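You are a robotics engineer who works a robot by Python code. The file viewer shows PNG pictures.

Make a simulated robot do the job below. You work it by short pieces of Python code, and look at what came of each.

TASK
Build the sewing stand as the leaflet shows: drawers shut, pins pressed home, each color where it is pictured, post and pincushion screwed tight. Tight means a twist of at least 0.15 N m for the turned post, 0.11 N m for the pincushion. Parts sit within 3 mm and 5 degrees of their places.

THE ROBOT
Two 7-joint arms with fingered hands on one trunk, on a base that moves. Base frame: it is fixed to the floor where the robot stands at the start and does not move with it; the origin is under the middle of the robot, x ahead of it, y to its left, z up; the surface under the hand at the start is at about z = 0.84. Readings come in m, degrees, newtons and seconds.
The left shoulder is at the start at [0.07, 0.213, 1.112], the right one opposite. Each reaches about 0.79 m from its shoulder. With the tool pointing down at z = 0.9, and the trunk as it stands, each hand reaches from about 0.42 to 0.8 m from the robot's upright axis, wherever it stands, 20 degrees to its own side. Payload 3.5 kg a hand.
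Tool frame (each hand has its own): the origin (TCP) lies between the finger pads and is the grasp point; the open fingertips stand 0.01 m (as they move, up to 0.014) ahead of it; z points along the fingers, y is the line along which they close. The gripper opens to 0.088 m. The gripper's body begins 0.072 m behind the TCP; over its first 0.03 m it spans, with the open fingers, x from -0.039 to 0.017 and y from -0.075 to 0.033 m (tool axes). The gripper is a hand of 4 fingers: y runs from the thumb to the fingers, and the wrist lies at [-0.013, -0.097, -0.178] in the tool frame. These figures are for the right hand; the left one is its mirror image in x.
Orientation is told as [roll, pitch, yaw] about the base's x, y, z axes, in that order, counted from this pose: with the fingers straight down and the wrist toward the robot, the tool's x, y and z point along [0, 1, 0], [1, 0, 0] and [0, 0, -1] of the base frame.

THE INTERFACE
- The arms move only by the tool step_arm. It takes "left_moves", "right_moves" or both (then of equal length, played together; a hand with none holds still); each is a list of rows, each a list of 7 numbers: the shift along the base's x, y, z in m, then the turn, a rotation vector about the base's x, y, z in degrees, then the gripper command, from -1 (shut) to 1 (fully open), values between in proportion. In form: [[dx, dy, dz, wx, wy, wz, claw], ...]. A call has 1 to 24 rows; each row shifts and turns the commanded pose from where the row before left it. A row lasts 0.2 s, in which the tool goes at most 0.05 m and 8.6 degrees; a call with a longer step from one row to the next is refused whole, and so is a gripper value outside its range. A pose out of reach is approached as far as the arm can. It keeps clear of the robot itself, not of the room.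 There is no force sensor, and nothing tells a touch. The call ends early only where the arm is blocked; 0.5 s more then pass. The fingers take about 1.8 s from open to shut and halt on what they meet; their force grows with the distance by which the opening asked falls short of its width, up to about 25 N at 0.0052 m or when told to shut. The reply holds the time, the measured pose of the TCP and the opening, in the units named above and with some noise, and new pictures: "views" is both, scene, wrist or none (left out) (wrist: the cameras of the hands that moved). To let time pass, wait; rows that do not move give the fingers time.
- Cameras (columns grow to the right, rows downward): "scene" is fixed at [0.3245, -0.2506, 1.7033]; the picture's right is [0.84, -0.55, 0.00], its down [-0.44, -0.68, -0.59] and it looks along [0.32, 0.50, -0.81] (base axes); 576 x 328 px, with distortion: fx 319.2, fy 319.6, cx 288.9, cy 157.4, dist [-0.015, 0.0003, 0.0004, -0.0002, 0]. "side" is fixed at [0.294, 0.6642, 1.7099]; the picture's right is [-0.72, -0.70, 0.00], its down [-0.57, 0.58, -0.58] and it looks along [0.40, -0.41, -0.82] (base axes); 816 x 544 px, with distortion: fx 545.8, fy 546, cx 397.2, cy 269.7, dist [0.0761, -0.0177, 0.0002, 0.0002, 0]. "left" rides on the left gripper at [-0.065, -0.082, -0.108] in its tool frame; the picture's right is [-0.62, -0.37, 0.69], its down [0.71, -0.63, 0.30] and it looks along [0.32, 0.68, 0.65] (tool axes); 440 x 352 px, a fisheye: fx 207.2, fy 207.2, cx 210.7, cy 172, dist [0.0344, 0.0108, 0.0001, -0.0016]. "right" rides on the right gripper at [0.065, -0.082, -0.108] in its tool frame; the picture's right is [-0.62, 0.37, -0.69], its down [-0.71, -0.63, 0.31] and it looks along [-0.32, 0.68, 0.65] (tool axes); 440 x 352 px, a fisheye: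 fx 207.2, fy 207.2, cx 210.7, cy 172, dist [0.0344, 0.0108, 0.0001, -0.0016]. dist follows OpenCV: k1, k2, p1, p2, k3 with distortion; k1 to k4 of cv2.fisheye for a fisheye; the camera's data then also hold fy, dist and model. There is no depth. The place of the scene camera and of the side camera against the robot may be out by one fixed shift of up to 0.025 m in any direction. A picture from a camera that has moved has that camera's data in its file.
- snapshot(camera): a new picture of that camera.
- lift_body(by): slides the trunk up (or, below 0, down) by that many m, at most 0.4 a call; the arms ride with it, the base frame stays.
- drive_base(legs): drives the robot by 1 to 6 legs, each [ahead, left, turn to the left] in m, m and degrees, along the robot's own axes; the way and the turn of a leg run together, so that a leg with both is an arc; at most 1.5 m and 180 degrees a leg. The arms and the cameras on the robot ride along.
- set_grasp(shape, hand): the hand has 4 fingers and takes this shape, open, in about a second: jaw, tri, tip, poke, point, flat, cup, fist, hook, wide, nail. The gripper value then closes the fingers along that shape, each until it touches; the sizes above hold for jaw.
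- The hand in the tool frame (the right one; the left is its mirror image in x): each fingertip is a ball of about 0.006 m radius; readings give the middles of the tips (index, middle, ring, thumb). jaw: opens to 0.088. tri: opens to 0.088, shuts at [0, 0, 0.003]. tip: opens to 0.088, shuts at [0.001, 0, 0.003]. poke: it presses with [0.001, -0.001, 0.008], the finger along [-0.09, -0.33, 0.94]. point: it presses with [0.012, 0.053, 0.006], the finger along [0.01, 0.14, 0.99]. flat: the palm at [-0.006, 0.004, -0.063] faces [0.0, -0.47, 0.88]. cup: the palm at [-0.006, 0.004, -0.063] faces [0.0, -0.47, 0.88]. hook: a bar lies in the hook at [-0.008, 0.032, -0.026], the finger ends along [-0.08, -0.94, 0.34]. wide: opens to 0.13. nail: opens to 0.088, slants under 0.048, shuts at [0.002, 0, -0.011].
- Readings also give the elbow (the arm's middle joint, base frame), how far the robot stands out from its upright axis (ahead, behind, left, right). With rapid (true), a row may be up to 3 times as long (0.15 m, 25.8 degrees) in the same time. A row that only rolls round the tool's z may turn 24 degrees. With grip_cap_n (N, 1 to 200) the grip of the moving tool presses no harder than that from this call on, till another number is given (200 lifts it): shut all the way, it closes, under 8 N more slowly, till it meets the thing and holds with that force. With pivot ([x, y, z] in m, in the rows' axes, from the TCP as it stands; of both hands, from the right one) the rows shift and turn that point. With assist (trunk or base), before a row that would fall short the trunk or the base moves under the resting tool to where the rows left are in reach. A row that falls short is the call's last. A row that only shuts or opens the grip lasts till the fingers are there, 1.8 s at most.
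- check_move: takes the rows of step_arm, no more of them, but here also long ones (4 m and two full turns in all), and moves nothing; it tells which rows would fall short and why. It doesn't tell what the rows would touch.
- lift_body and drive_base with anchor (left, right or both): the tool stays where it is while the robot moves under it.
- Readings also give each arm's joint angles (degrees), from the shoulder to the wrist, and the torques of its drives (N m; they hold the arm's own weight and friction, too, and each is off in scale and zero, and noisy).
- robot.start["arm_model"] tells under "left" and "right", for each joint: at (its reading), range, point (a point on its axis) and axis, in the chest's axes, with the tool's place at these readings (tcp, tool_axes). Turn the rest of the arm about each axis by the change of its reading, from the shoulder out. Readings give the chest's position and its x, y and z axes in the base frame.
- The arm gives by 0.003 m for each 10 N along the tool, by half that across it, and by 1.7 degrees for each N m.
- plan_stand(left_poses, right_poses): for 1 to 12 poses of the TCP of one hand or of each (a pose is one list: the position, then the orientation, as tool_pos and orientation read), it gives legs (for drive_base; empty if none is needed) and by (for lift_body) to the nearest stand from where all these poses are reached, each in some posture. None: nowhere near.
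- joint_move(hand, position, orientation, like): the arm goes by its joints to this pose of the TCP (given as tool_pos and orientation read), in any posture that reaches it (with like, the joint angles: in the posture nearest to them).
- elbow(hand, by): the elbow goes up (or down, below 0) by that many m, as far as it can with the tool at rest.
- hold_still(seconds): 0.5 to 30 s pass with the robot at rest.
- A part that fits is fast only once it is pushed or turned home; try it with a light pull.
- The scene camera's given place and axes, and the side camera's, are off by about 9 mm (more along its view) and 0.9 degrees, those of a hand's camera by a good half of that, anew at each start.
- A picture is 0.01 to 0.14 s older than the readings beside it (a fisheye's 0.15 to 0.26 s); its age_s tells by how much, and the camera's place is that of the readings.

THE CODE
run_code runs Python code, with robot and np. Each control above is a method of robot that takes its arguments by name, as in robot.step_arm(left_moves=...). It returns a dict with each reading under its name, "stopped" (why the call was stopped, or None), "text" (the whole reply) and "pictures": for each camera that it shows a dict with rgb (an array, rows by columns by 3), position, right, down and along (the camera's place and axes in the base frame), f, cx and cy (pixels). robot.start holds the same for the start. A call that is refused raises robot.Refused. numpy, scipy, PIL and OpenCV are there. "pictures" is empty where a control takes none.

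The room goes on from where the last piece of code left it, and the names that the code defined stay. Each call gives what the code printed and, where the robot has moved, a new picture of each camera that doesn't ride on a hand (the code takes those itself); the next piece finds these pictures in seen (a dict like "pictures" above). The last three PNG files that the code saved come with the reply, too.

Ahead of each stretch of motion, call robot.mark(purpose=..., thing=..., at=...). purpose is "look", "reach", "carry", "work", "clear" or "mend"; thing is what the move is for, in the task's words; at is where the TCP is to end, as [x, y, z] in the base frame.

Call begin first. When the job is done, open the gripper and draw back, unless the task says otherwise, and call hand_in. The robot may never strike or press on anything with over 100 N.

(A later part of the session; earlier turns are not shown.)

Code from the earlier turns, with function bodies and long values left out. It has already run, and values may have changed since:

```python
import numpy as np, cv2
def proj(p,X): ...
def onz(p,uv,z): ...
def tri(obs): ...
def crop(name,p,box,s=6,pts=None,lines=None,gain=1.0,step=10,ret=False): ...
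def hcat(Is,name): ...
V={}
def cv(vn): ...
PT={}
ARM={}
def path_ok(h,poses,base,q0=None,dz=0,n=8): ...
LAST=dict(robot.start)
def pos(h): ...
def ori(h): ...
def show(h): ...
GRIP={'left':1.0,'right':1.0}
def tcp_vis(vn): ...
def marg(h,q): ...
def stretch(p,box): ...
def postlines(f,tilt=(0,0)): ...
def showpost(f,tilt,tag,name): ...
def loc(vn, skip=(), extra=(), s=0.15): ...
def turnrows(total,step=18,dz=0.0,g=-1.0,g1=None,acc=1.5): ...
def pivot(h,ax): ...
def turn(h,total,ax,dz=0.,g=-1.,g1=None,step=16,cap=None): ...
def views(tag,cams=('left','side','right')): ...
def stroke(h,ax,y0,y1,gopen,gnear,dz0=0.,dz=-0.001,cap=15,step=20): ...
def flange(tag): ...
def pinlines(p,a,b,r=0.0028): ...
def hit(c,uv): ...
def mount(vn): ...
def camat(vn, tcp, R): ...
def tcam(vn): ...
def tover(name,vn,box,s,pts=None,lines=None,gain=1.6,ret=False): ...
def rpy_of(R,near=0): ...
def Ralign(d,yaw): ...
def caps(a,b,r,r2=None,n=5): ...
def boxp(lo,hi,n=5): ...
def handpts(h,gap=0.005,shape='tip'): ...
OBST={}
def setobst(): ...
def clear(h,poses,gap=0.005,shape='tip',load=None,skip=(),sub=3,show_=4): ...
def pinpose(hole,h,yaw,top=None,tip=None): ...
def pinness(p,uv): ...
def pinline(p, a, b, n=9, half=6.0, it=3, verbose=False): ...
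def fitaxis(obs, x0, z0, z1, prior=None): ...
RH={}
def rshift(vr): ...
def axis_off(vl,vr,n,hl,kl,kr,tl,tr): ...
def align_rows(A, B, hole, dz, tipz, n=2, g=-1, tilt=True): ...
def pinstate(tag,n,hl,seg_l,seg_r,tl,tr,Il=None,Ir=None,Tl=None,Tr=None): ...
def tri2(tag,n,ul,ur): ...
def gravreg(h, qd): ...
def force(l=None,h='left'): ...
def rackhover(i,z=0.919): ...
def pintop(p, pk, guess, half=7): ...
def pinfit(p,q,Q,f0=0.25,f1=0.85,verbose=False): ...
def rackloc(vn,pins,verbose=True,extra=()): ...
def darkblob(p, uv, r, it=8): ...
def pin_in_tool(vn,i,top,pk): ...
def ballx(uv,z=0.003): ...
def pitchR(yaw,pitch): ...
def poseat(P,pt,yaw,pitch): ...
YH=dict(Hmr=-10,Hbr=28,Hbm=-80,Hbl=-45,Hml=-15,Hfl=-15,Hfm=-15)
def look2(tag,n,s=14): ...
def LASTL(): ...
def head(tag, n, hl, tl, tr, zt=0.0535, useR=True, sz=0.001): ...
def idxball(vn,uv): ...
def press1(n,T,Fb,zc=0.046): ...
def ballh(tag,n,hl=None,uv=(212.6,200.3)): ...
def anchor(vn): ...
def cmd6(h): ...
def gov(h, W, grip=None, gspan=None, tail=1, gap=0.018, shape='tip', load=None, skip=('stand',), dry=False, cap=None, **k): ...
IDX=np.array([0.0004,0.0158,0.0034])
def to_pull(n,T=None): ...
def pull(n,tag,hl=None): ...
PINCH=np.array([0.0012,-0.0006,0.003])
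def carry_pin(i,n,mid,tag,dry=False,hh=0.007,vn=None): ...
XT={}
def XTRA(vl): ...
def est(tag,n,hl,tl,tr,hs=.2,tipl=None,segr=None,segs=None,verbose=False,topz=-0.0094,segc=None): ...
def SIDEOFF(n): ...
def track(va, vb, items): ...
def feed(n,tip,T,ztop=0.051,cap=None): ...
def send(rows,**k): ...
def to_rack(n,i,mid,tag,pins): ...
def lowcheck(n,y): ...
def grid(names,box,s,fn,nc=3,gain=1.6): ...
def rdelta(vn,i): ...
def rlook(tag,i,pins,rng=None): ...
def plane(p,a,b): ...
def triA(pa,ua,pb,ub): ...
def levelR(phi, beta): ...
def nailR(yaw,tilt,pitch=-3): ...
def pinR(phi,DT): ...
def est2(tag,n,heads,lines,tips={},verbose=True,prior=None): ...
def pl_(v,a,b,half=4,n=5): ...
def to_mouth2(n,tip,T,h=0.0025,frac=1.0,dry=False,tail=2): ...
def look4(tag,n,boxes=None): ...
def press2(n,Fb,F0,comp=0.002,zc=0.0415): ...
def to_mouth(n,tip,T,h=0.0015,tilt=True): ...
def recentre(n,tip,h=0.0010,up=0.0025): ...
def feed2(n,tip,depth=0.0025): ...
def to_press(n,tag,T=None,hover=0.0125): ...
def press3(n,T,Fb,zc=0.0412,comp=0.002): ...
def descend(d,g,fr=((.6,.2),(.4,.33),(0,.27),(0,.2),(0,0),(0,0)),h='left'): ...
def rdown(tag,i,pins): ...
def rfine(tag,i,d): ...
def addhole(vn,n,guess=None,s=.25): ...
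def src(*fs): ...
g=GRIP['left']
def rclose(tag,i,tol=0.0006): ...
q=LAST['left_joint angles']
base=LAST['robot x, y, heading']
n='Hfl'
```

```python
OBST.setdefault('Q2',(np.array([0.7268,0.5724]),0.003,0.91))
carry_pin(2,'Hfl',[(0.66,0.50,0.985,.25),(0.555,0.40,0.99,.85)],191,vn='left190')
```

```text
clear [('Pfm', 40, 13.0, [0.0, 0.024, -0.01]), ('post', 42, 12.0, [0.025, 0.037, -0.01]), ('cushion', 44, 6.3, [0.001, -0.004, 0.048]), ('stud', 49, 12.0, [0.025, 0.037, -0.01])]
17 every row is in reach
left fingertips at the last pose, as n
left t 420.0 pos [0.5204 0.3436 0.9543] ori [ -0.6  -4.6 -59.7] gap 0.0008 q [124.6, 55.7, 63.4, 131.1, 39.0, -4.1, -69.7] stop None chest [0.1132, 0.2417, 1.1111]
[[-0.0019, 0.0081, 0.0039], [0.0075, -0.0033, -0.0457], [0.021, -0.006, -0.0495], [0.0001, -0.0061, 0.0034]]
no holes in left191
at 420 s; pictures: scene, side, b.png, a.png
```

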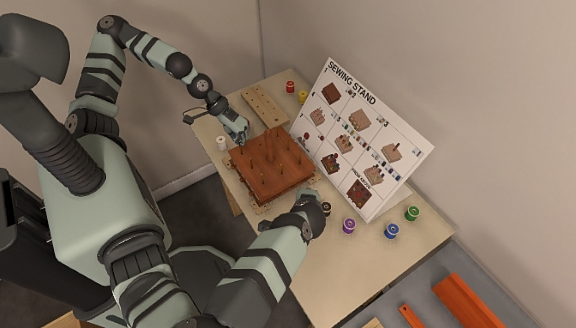

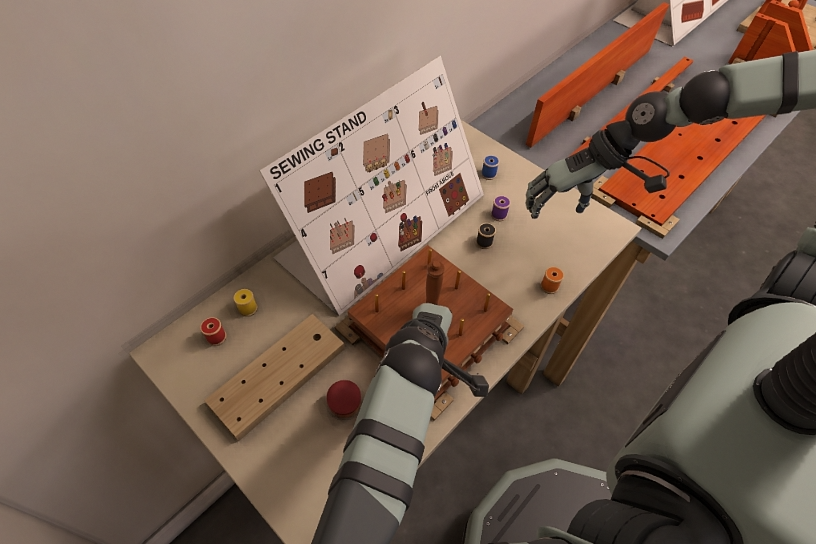

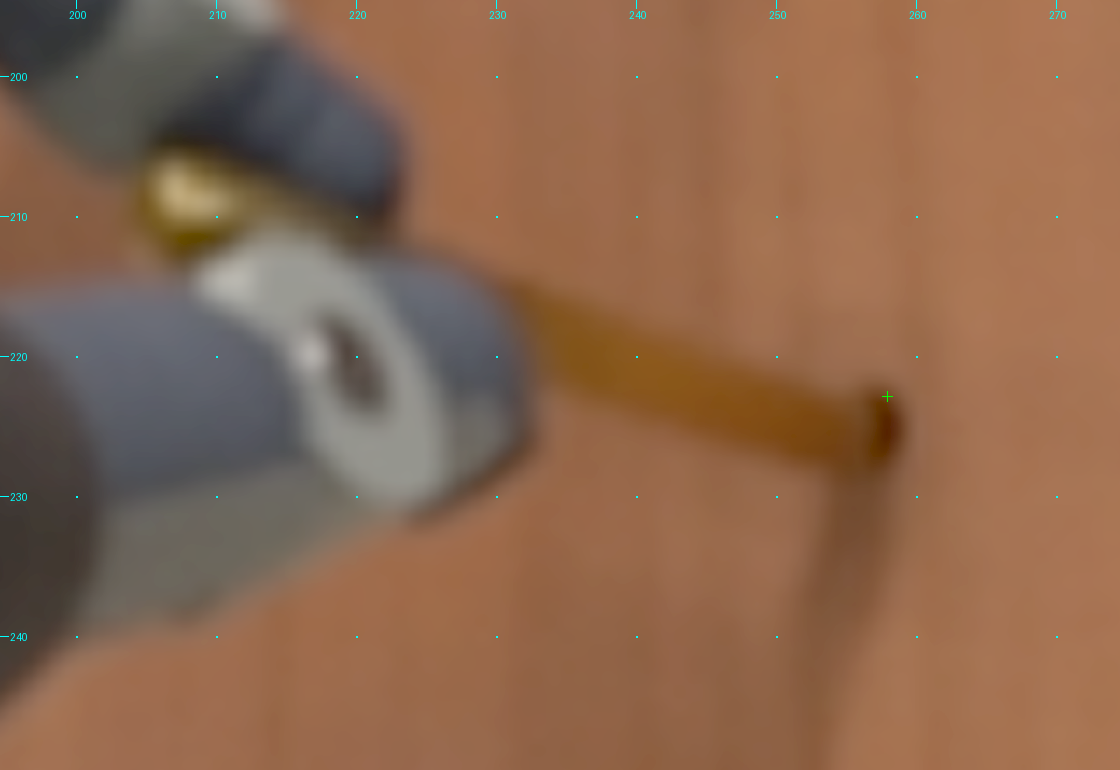

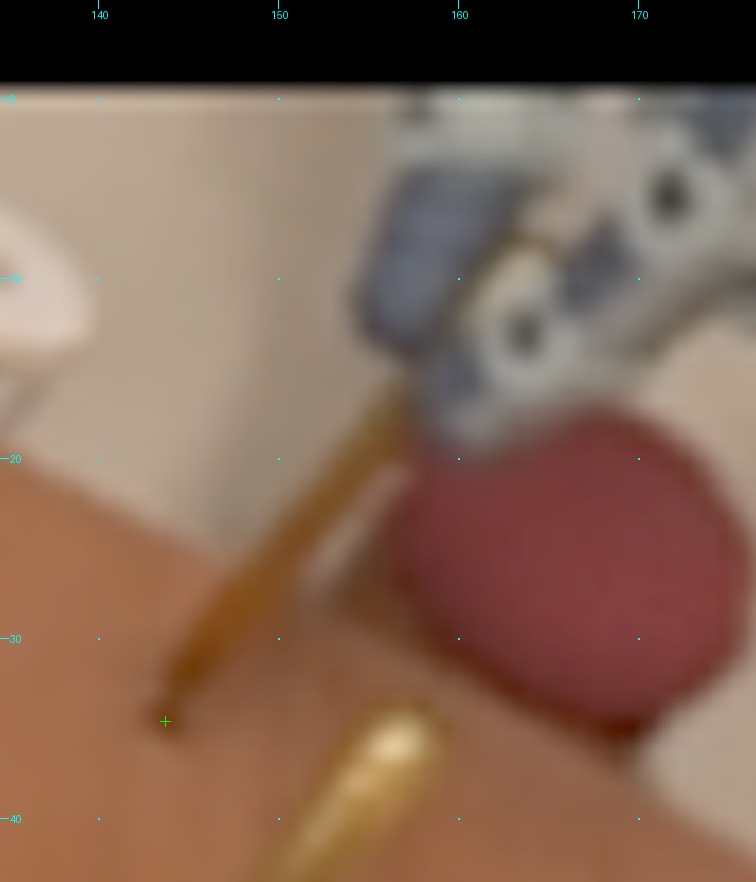

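```python
vn='left191';p=cv(vn)
crop('a.png',V[vn],(120,110,340,300),5,gain=1.6,pts=proj(p,[PT[k] for k in('Hml','Hfl','Hfm','Hfr','Hmr','Hbl','Hc')]))
crop('b.png',V[vn],(240,212,270,238),30,gain=1.6)
T,tip=est(191,'Hfl',(256.7,225.2),(208.4,209.1),(163.4,9.8),segr=((156.0,18.8),(146.0,30.8)),tipl=(254.2,225.6),topz=-0.0098)
```

```text
loc left191 1 holes [ 1.1 -2.   0.2] [ 0.04  0.02 -0.01] max res px 0.04
top [ 0.2  0.1 62.4] tip [-0.44  1.75  4.4 ] sd [0.32 0.21 0.38] tilt 1.8 pinch [0.3 1.3 3. ] topz -8.5 maxres 2.0 tip px [254.5 226.1] hole px [256.7 225.1]
at 420 s; pictures: a.png, b.png
```

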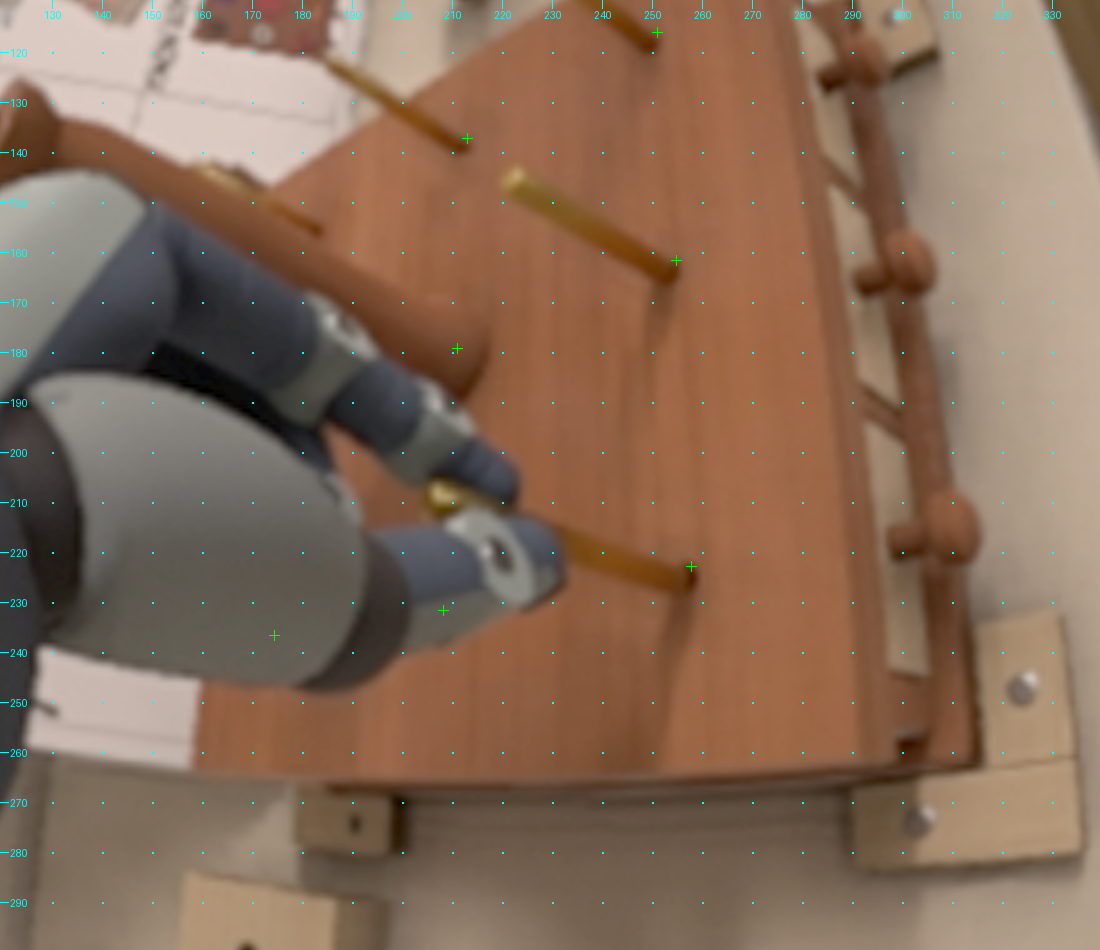

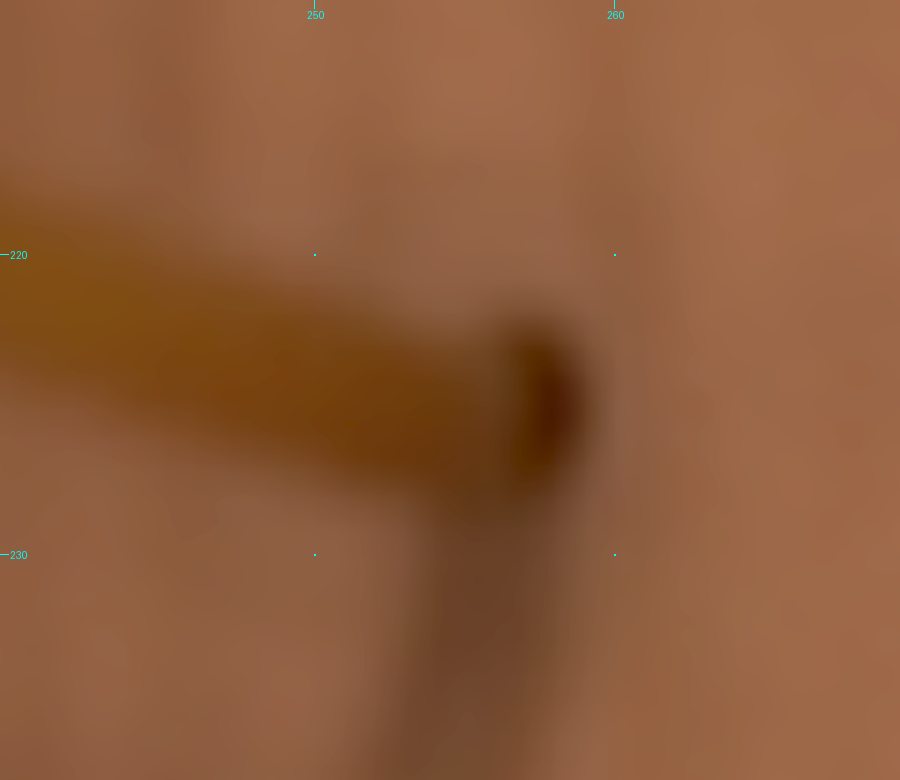

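```python
XT[vn]=[(PT['Hfm'],np.array([253.9,163.9]),.7),(PT['Hmr'],np.array([212.2,139.0]),.7)]
T,tip=est(191,'Hfl',(257.5,225.1),(208.4,209.1),(163.4,9.8),segr=((156.0,18.8),(146.0,30.8)),tipl=(253.7,225.6),topz=-0.0092,verbose=True)
```

```text
loc left191 3 holes [ 0.4 -1.9  0.2] [0.04 0.02 0.01] max res px 0.14
line [237.36 220.1 ] [249.15 224.1 ] res [ 0.02  0.05 -0.03 -0.07 -0.06  0.08  0.01  0.    0.  ] width [6.2 6.  5.9 5.8 5.7 5.7 5.8 5.8 5.7]
line [155.73  18.57] [145.86  30.68] res [-0.24  0.02  0.05  0.18  0.21 -0.02 -0.11 -0.03 -0.07] width [3.3 2.5 2.4 2.4 2.5 3.1 3.5 3.  2.9]
top [ 0.2  0.3 63.1] tip [-0.19  1.95  5.13] sd [0.35 0.22 0.45] tilt 1.7 pinch [0. 1. 3.] topz -8.9 maxres 3.2 tip px [254.6 226.1] hole px [257.4 225.1]
at 420 s; pictures: none, as the robot has not moved
```

```python
to_mouth('Hfl',tip,T,h=0.002);look2(192,'Hfl')
hcat([crop('b.png',V['left192'],(200,200,265,238),16,gain=1.7,ret=True)],'b.png')
```

```text
left t 420.7 pos [0.5209 0.3413 0.9505] ori [ -0.6  -4.6 -59.7] gap 0.0008 q [124.0, 55.2, 63.1, 130.9, 38.5, -3.3, -69.9] stop None chest [0.1132, 0.2418, 1.1111]
[ 0.2 -2.  -3.1] [-0. -0.  0.] [ 0.3 -0.1 -0.5]
no holes in left192
at 421 s; pictures: scene, side, a.png, b.png
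```

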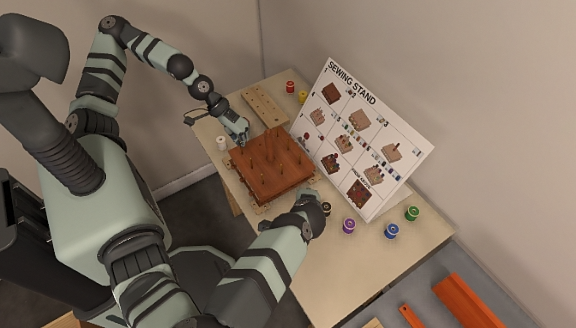

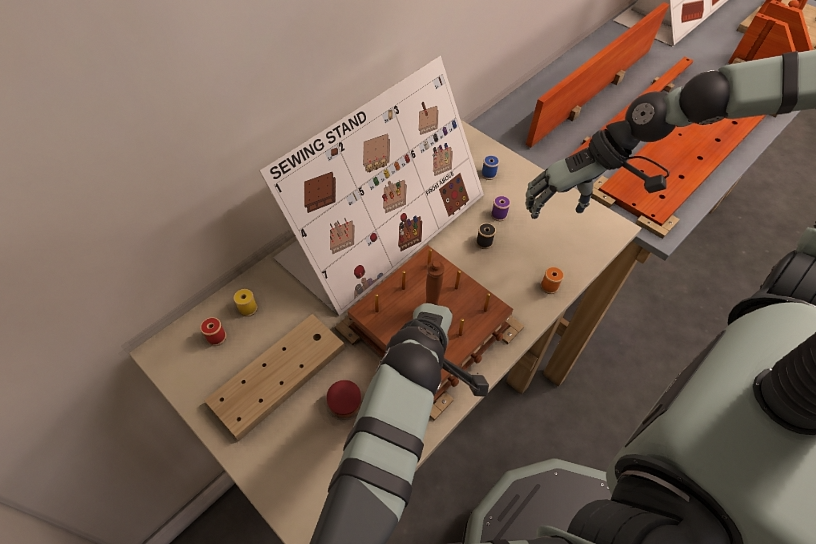

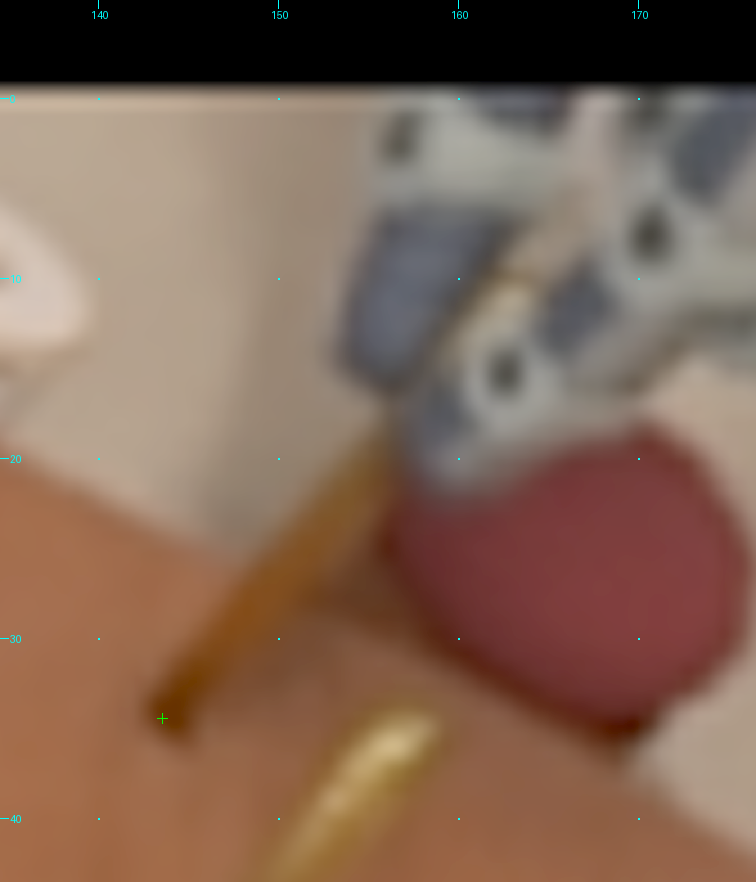

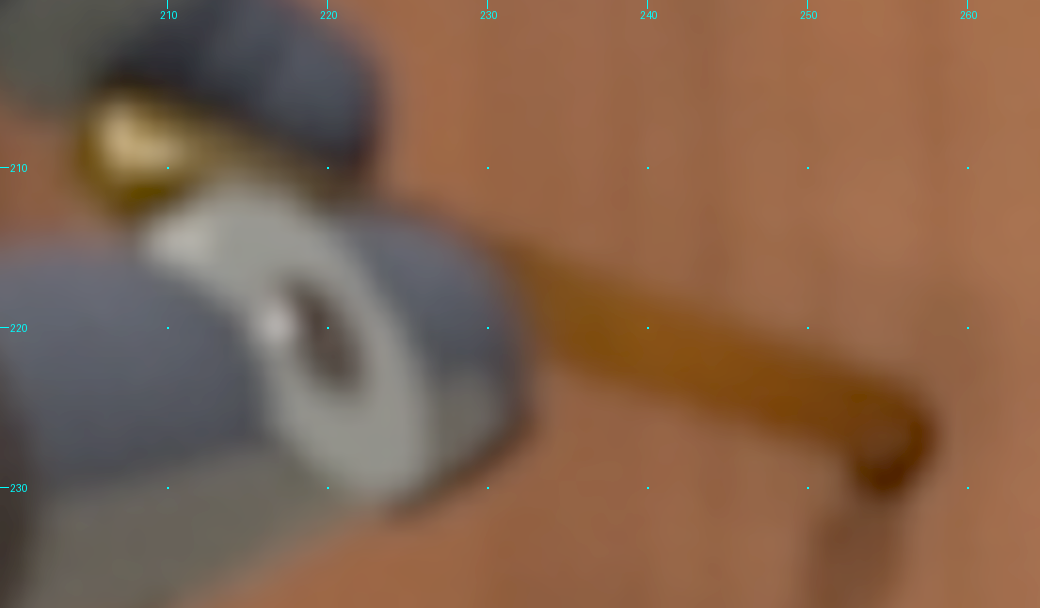

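```python
T,tip=est(192,'Hfl',(255.5,227.4),(208.4,209.1),(162.4,11.9),segr=((155.0,20.5),(146.0,31.3)),tipl=(254.2,225.9),topz=-0.0092,verbose=True)
crop('b.png',V['left192'],(240,212,270,238),30,gain=1.6)
```

```text
loc left192 1 holes [ 1.3 -2.9  0.2] [ 0.04  0.02 -0.02] max res px 0.05
line [237.37 220.13] [249.72 224.19] res [ 0.   -0.   -0.06  0.01  0.04  0.03 -0.02  0.04 -0.05] width [6.2 6.2 6.1 6.  6.1 6.1 5.8 5.9 6. ]
line [155.31  20.76] [146.07  31.35] res [ 0.02 -0.07  0.09  0.1  -0.15 -0.05 -0.01  0.05  0.01] width [3.7 3.8 3.3 3.4 3.8 3.8 3.5 3.1 3. ]
top [ 1.2 -2.7 58.8] tip [ 0.51 -1.14  0.85] sd [0.34 0.21 0.32] tilt 1.7 pinch [0.2 1.4 3. ] topz -8.3 maxres 2.0 tip px [254.5 226.1] hole px [255.5 227.3]
at 421 s; pictures: b.png
```

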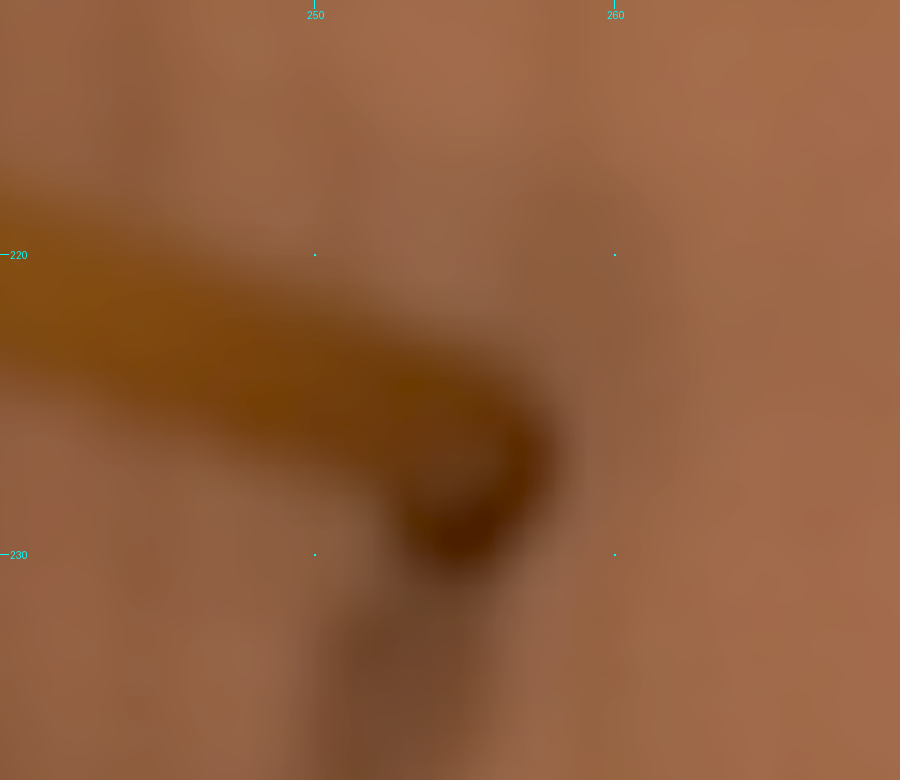

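```python
anchor('left192')
send({'left':[[-0.0005,0.0012,-0.0007,0,0,0,-1],[0,0,-0.0027,0,0,0,-1],[0,0,0,0,0,0,-1],[0,0,0,0,0,0,-1]]});show('left');print(force()[0],LAST['left_fingertips'])
look2(193,'Hfl');crop('b.png',V['left193'],(200,200,265,238),16,gain=1.7)
```

```text
left t 422.2 pos [0.5205 0.343  0.9469] ori [ -0.7  -4.6 -59.8] gap 0.0008 q [123.5, 55.4, 62.8, 130.9, 38.2, -2.9, -70.5] stop None chest [0.1124, 0.2405, 1.1113]
[ 0.3 -0.5  1.1] [[-0.0019, 0.0081, 0.0039], [0.0075, -0.0033, -0.0457], [0.021, -0.006, -0.0495], [0.0001, -0.0061, 0.0034]]
no holes in left193
at 422 s; pictures: scene, side, a.png, b.png
```

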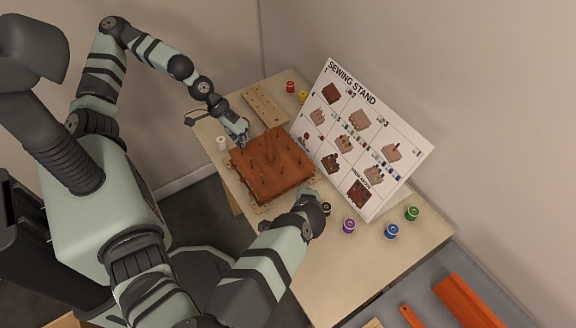

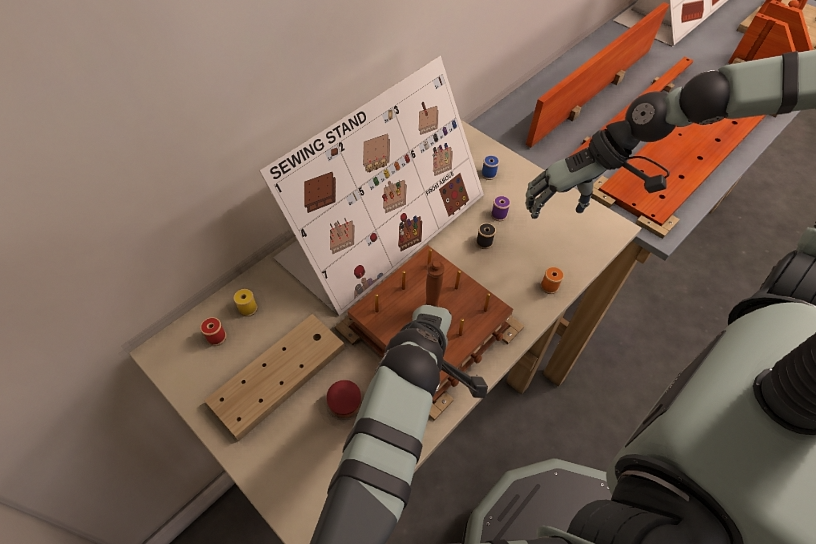

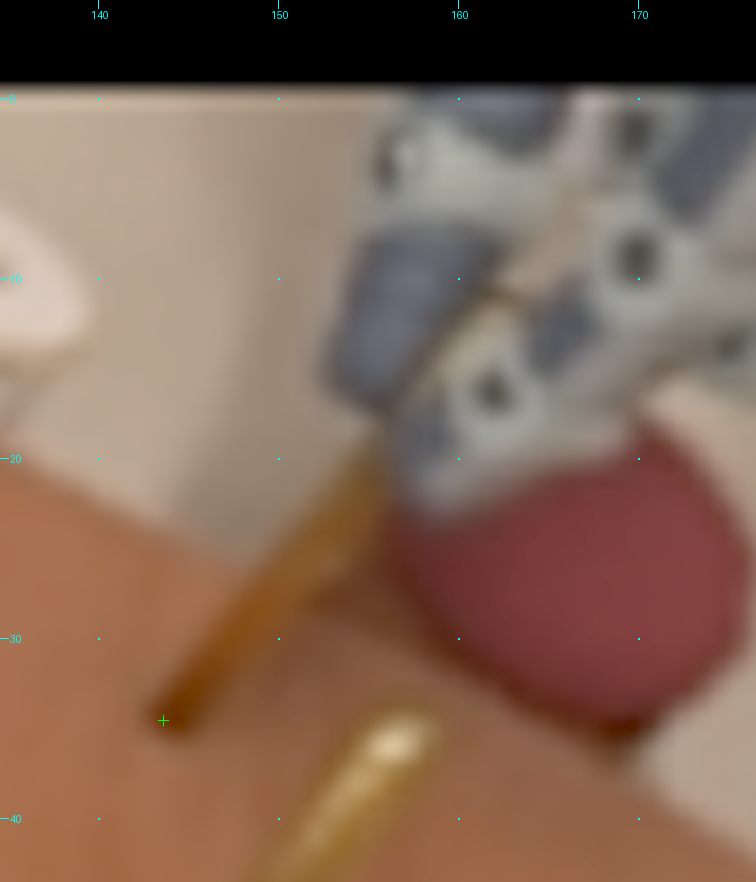

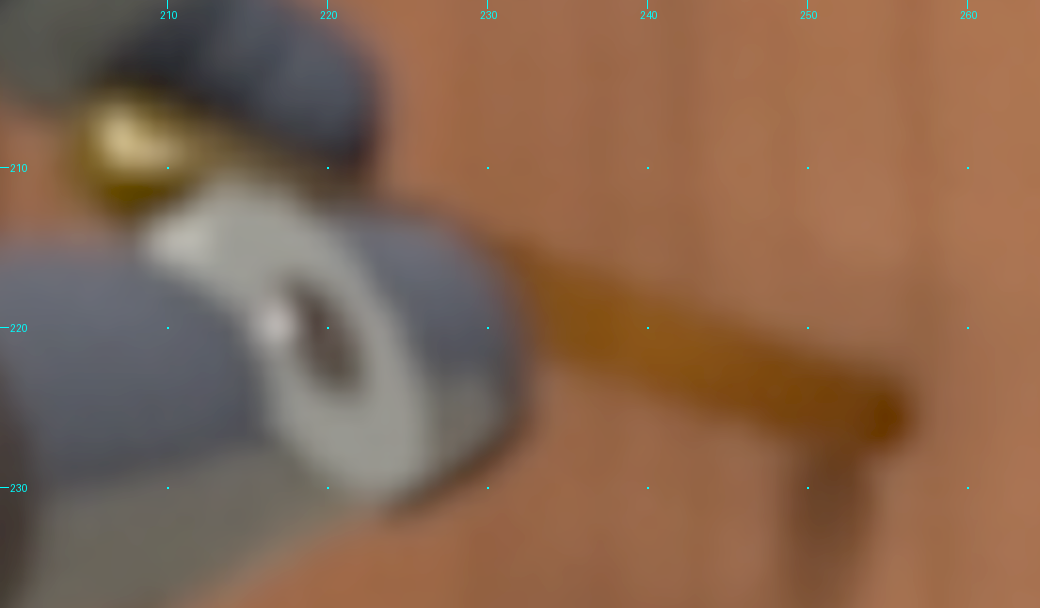

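```python
T,tip=est(193,'Hfl',(254.3,225.6),(208.1,209.1),(161.7,12.9),segr=((154.5,21.5),(146.0,31.5)),topz=-0.0090,verbose=True)
print(cmd6('left').round(4),tcp_vis('left193').round(4))
```

```text
loc left193 1 holes [ 0.2 -2.8  0.4] [ 0.04  0.   -0.01] max res px 0.05
line [237.34 220.02] [249.69 224.25] res [ 0.02 -0.08 -0.01  0.05  0.05 -0.03 -0.01  0.05 -0.06] width [6.2 5.9 6.  5.9 5.9 6.  5.7 5.9 5.7]
line [154.86  21.8 ] [146.26  31.72] res [ 0.16 -0.09 -0.01  0.02 -0.24  0.01  0.05  0.07  0.01] width [3.6 3.7 3.5 3.5 4.  3.6 3.4 3.1 3. ]
top [ 1.9 -1.6 55.8] tip [ 0.99 -0.04 -2.14] sd [0.46 0.26 0.34] tilt 1.8 pinch [0.3 0.9 3. ] topz -9.1 maxres 1.5 tip px [254.7 226.1] hole px [254.3 225.5]
[  0.5193   0.34     0.9476  -0.6     -4.6    -59.7   ] [0.5206 0.3395 0.9473]
at 422 s; pictures: none, as the robot has not moved
```

```python
anchor('left193')
send({'left':[[-0.0008,0.0006,-0.0016,0,0,0,-1],[-0.0005,0.0003,-0.0028,0,0,0,-1],[0,0,0,0,0,0,-1],[0,0,0,0,0,0,-1]]});show('left');print(force()[0],LAST['left_fingertips'])
look2(194,'Hfl');crop('b.png',V['left194'],(200,200,265,238),16,gain=1.7)
```

```text
left t 423.1 pos [0.5208 0.3431 0.9454] ori [ -0.6  -4.8 -59.6] gap 0.0008 q [123.2, 55.8, 62.4, 131.2, 37.9, -2.4, -70.9] stop None chest [0.1121, 0.2405, 1.1114]
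[0.  0.4 4.3] [[-0.0019, 0.0081, 0.0039], [0.0075, -0.0033, -0.0457], [0.021, -0.006, -0.0495], [0.0001, -0.0061, 0.0034]]
no holes in left194
at 423 s; pictures: scene, side, a.png, b.png
```

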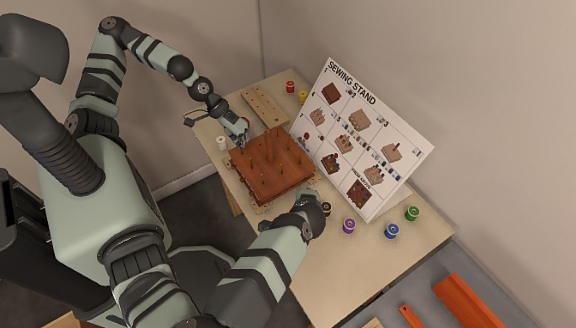

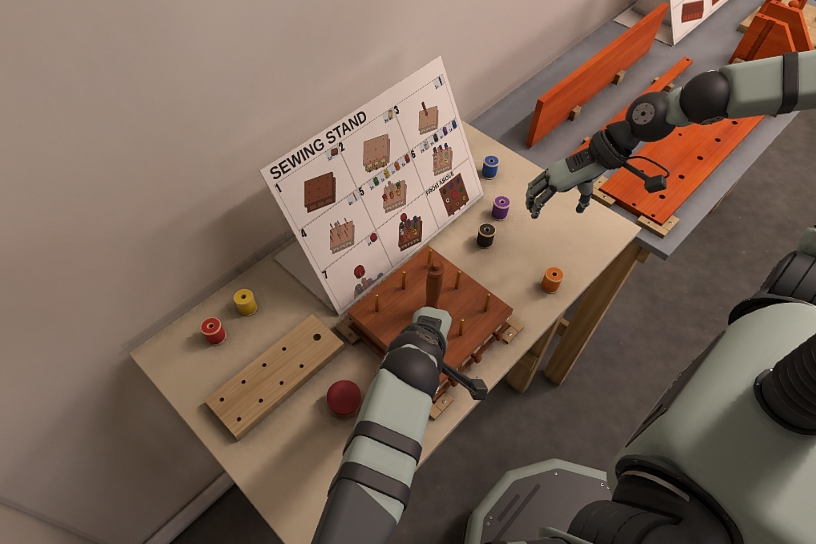

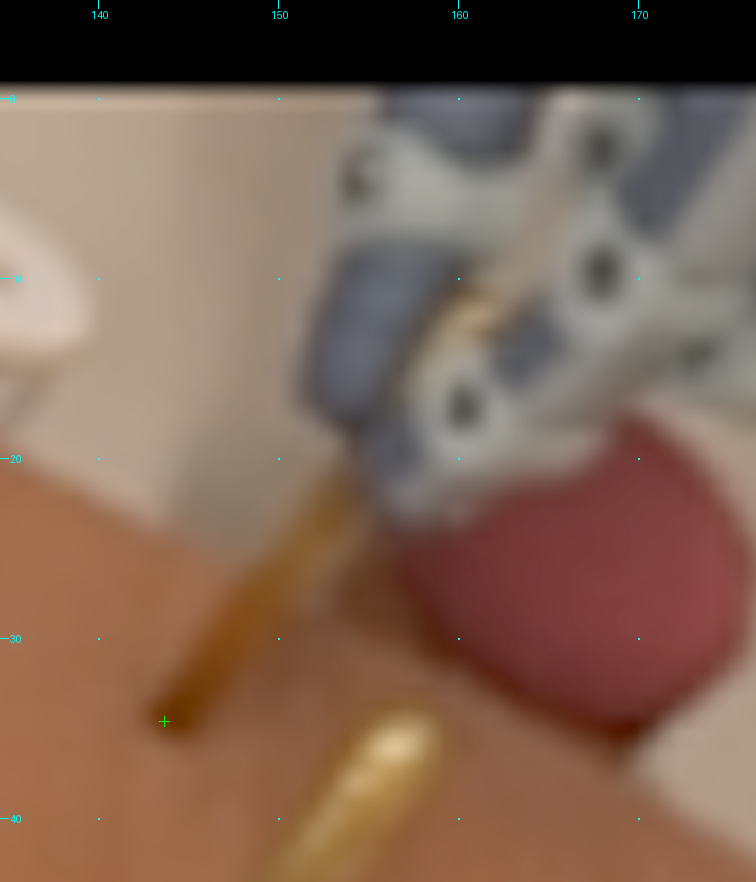

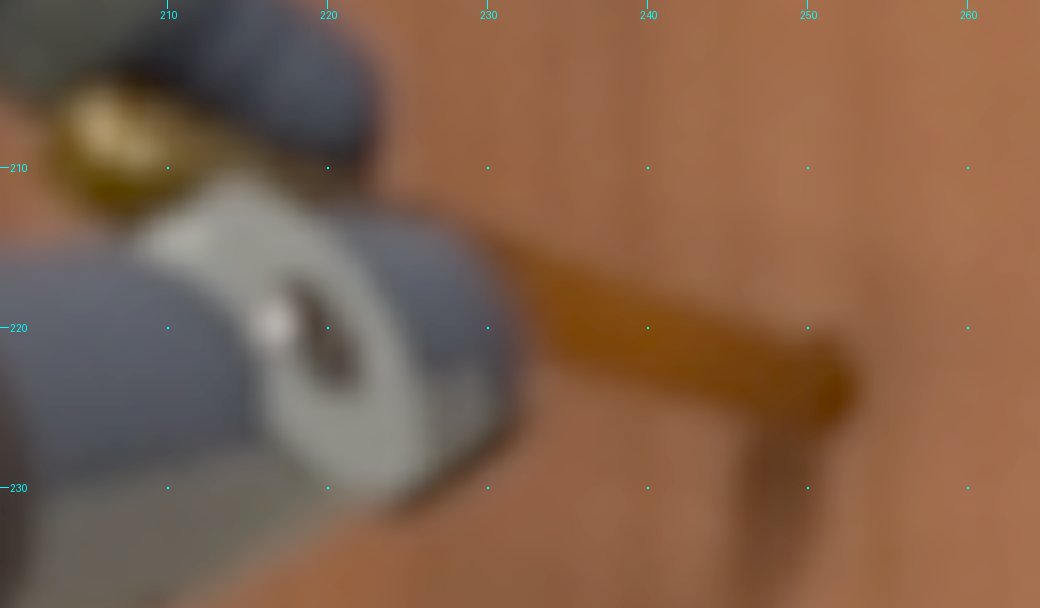

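```python
T,tip=est(194,'Hfl',(250.8,223.7),(206.5,208.9),(160.4,13.0),segr=((153.3,22.0),(146.0,31.5)),topz=-0.0105,verbose=True)
print(cmd6('left').round(4),tcp_vis('left194').round(4))
if (tip-PT['Hfl'])[2]<-0.002 and np.linalg.norm((tip-PT['Hfl'])[:2])<0.0013:
    to_press('Hfl',195,T=np.r_[(T[:2]+PT['Hfl'][:2])/2,T[2]])
    print(proj(cv('left195'),[PT['Hfl'],PT['Hml']]).round(1))
```

```text
loc left194 1 holes [ 0.8 -2.6  0.3] [ 0.04  0.02 -0.01] max res px 0.04
line [237.27 219.92] [246.18 222.6 ] res [ 0.04  0.01 -0.01 -0.02 -0.07 -0.01  0.01  0.03  0.01] width [6.3 6.4 6.2 6.  6.1 6.1 6.  6.  5.9]
line [153.34  22.03] [146.27  31.71] res [ 0.03 -0.06  0.01  0.04  0.05 -0.08 -0.03  0.03  0.01] width [2.9 2.8 2.7 2.7 3.  3.6 3.4 3.2 3. ]
top [ 0.3  0.1 54.2] tip [ 0.64  0.38 -3.77] sd [0.47 0.26 0.38] tilt 0.5 pinch [0.5 1.5 3. ] topz -10.0 maxres 2.1 tip px [252.6 224.9] hole px [250.8 223.6]
[  0.5193   0.3404   0.9429  -0.7     -4.6    -59.8   ] [0.5187 0.3414 0.9448]
clear [('Pfm', 33, 0.0, [0.0, 0.029, -0.01]), ('post', 40, 0.0, [0.0, 0.035, -0.033]), ('stud', 48, 0.0, [0.0, 0.035, -0.033]), ('Pbl', 83, 0.0, [0.033, 0.037, -0.01])]
left t 426.0 pos [0.5121 0.3572 0.9683] ori [  0.4 -12.2 -60. ] gap 0.0159 q [125.5, 65.8, 62.5, 135.5, 35.1, -3.1, -75.5] stop None chest [0.1125, 0.2406, 1.1113]
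no holes in left195
[[265.3 220.5]
 [220.4 230.8]]
at 426 s; pictures: scene, side, a.png, b.png
```

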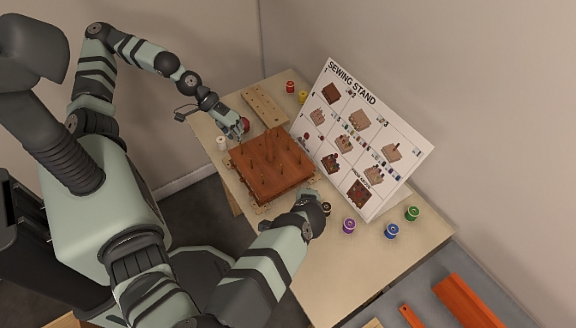

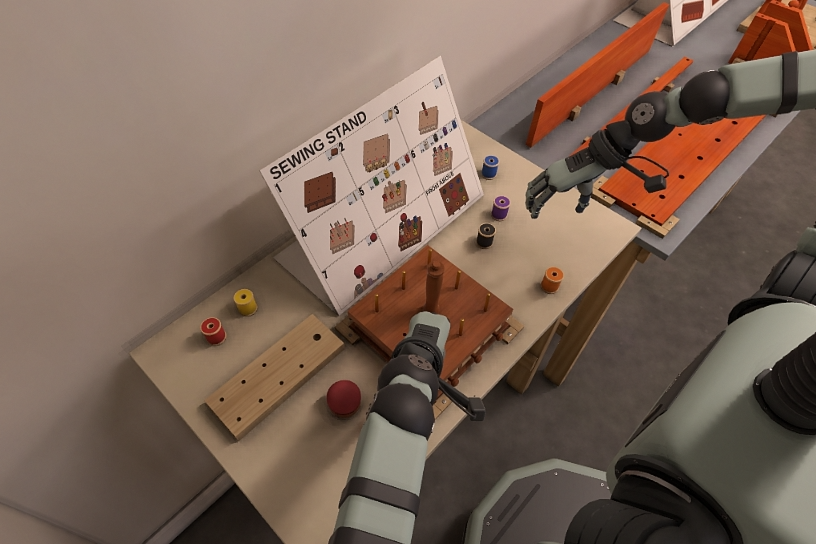

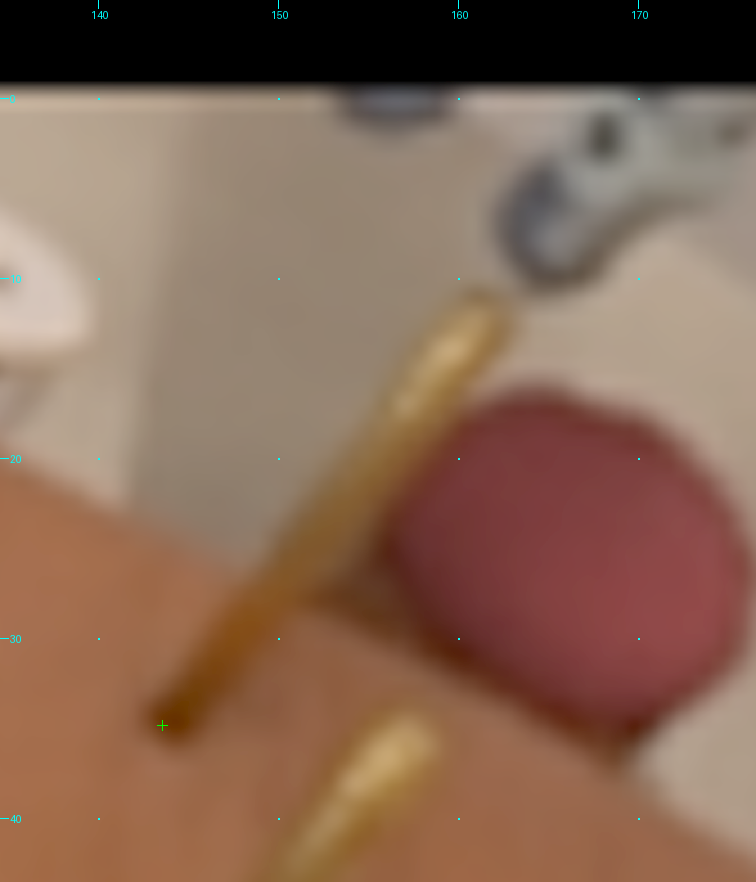

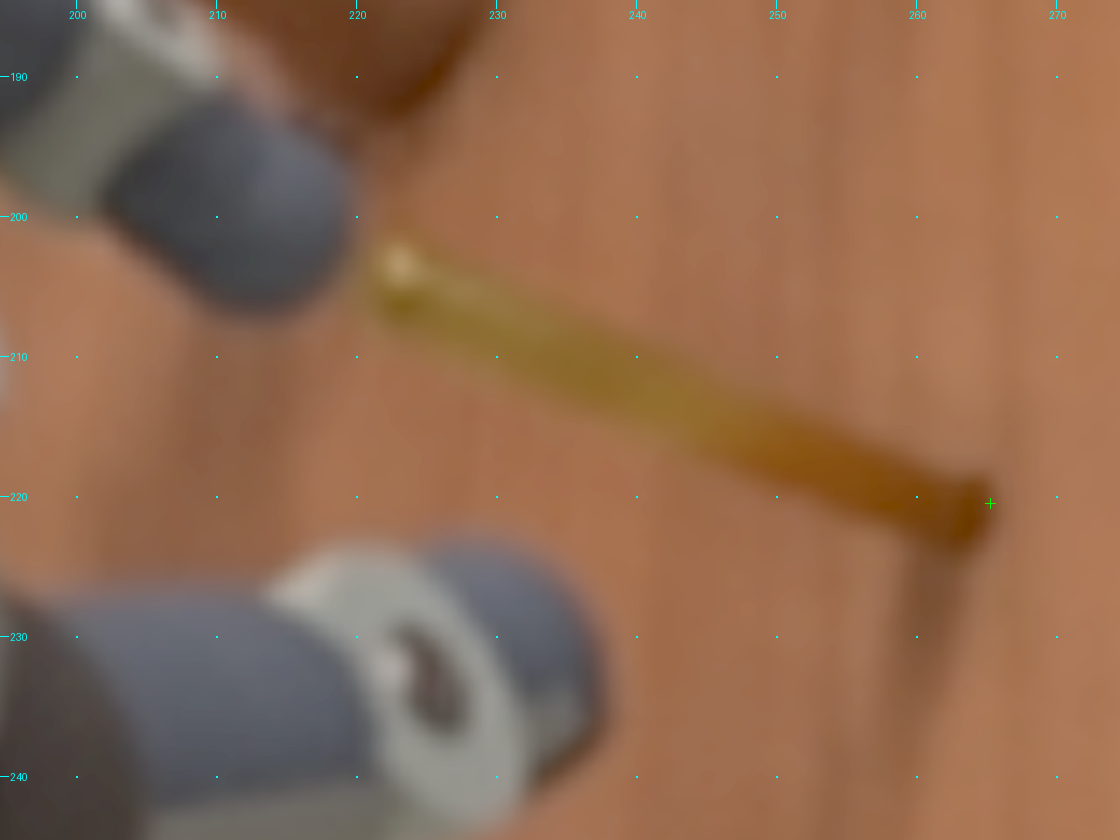

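```python
vn='left195'
T=head(195,'Hfl',(263.4,221.3),(223.7,204.3),(161.2,12.6),zt=0.0545,sz=0.002)
anchor(vn);Fb=idxball(vn,(212.3,200.1));print(((Fb-PT['Hfl'])*1000).round(1),LAST['left_fingertips'])
pr=cv('right195');dr=proj(pr,PT['Hfl'])[0]-RH['Hfl']-rshift('right195')
Fb2,res=tri([(cv(vn),np.array([212.3,200.1])),(pr,np.array([165.1,7.4])+dr)]);print(((Fb2-PT['Hfl'])*1000).round(1),res)
```

```text
loc left195 1 holes [ 1.7 -0.7 -0.2] [ 0.01  0.03 -0.01] max res px 0.06
head [ 0.7  1.3 54.5] res [-0.3  0.  -0.6  0.1  0. ] in tool [-0.3 13.9 15.5]
[ 1.2  2.1 66.8] [[0.0002, 0.0158, 0.0038], [0.0072, -0.0031, -0.0397], [0.0206, -0.006, -0.0477], [0.0002, -0.0168, 0.0033]]
[ 0.8  2.  66.5] [array([ 0.4, -0. ]), array([ 0.2, -0. ])]
at 426 s; pictures: none, as the robot has not moved
```

```python
press3('Hfl',T,(Fb+Fb2)/2)
look2(196,'Hfl');crop('b.png',V['left196'],(195,185,275,245),14,gain=1.8)
```

```text
left t 427.7 pos [0.5093 0.3557 0.9413] ori [  0.4 -12.3 -60.2] gap 0.0184 q [121.8, 66.0, 60.1, 136.1, 32.1, 0.5, -79.3] stop None chest [0.1119, 0.24, 1.1113]
[-0.3 -0.8] 0.0036 [[0.0002, 0.016, 0.0035], [0.0072, -0.0031, -0.0397], [0.0206, -0.006, -0.0477], [0.0002, -0.0168, 0.0033]] [-0.9 -3.   0.4]
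no holes in left196
at 428 s; pictures: scene, side, a.png, b.png
```

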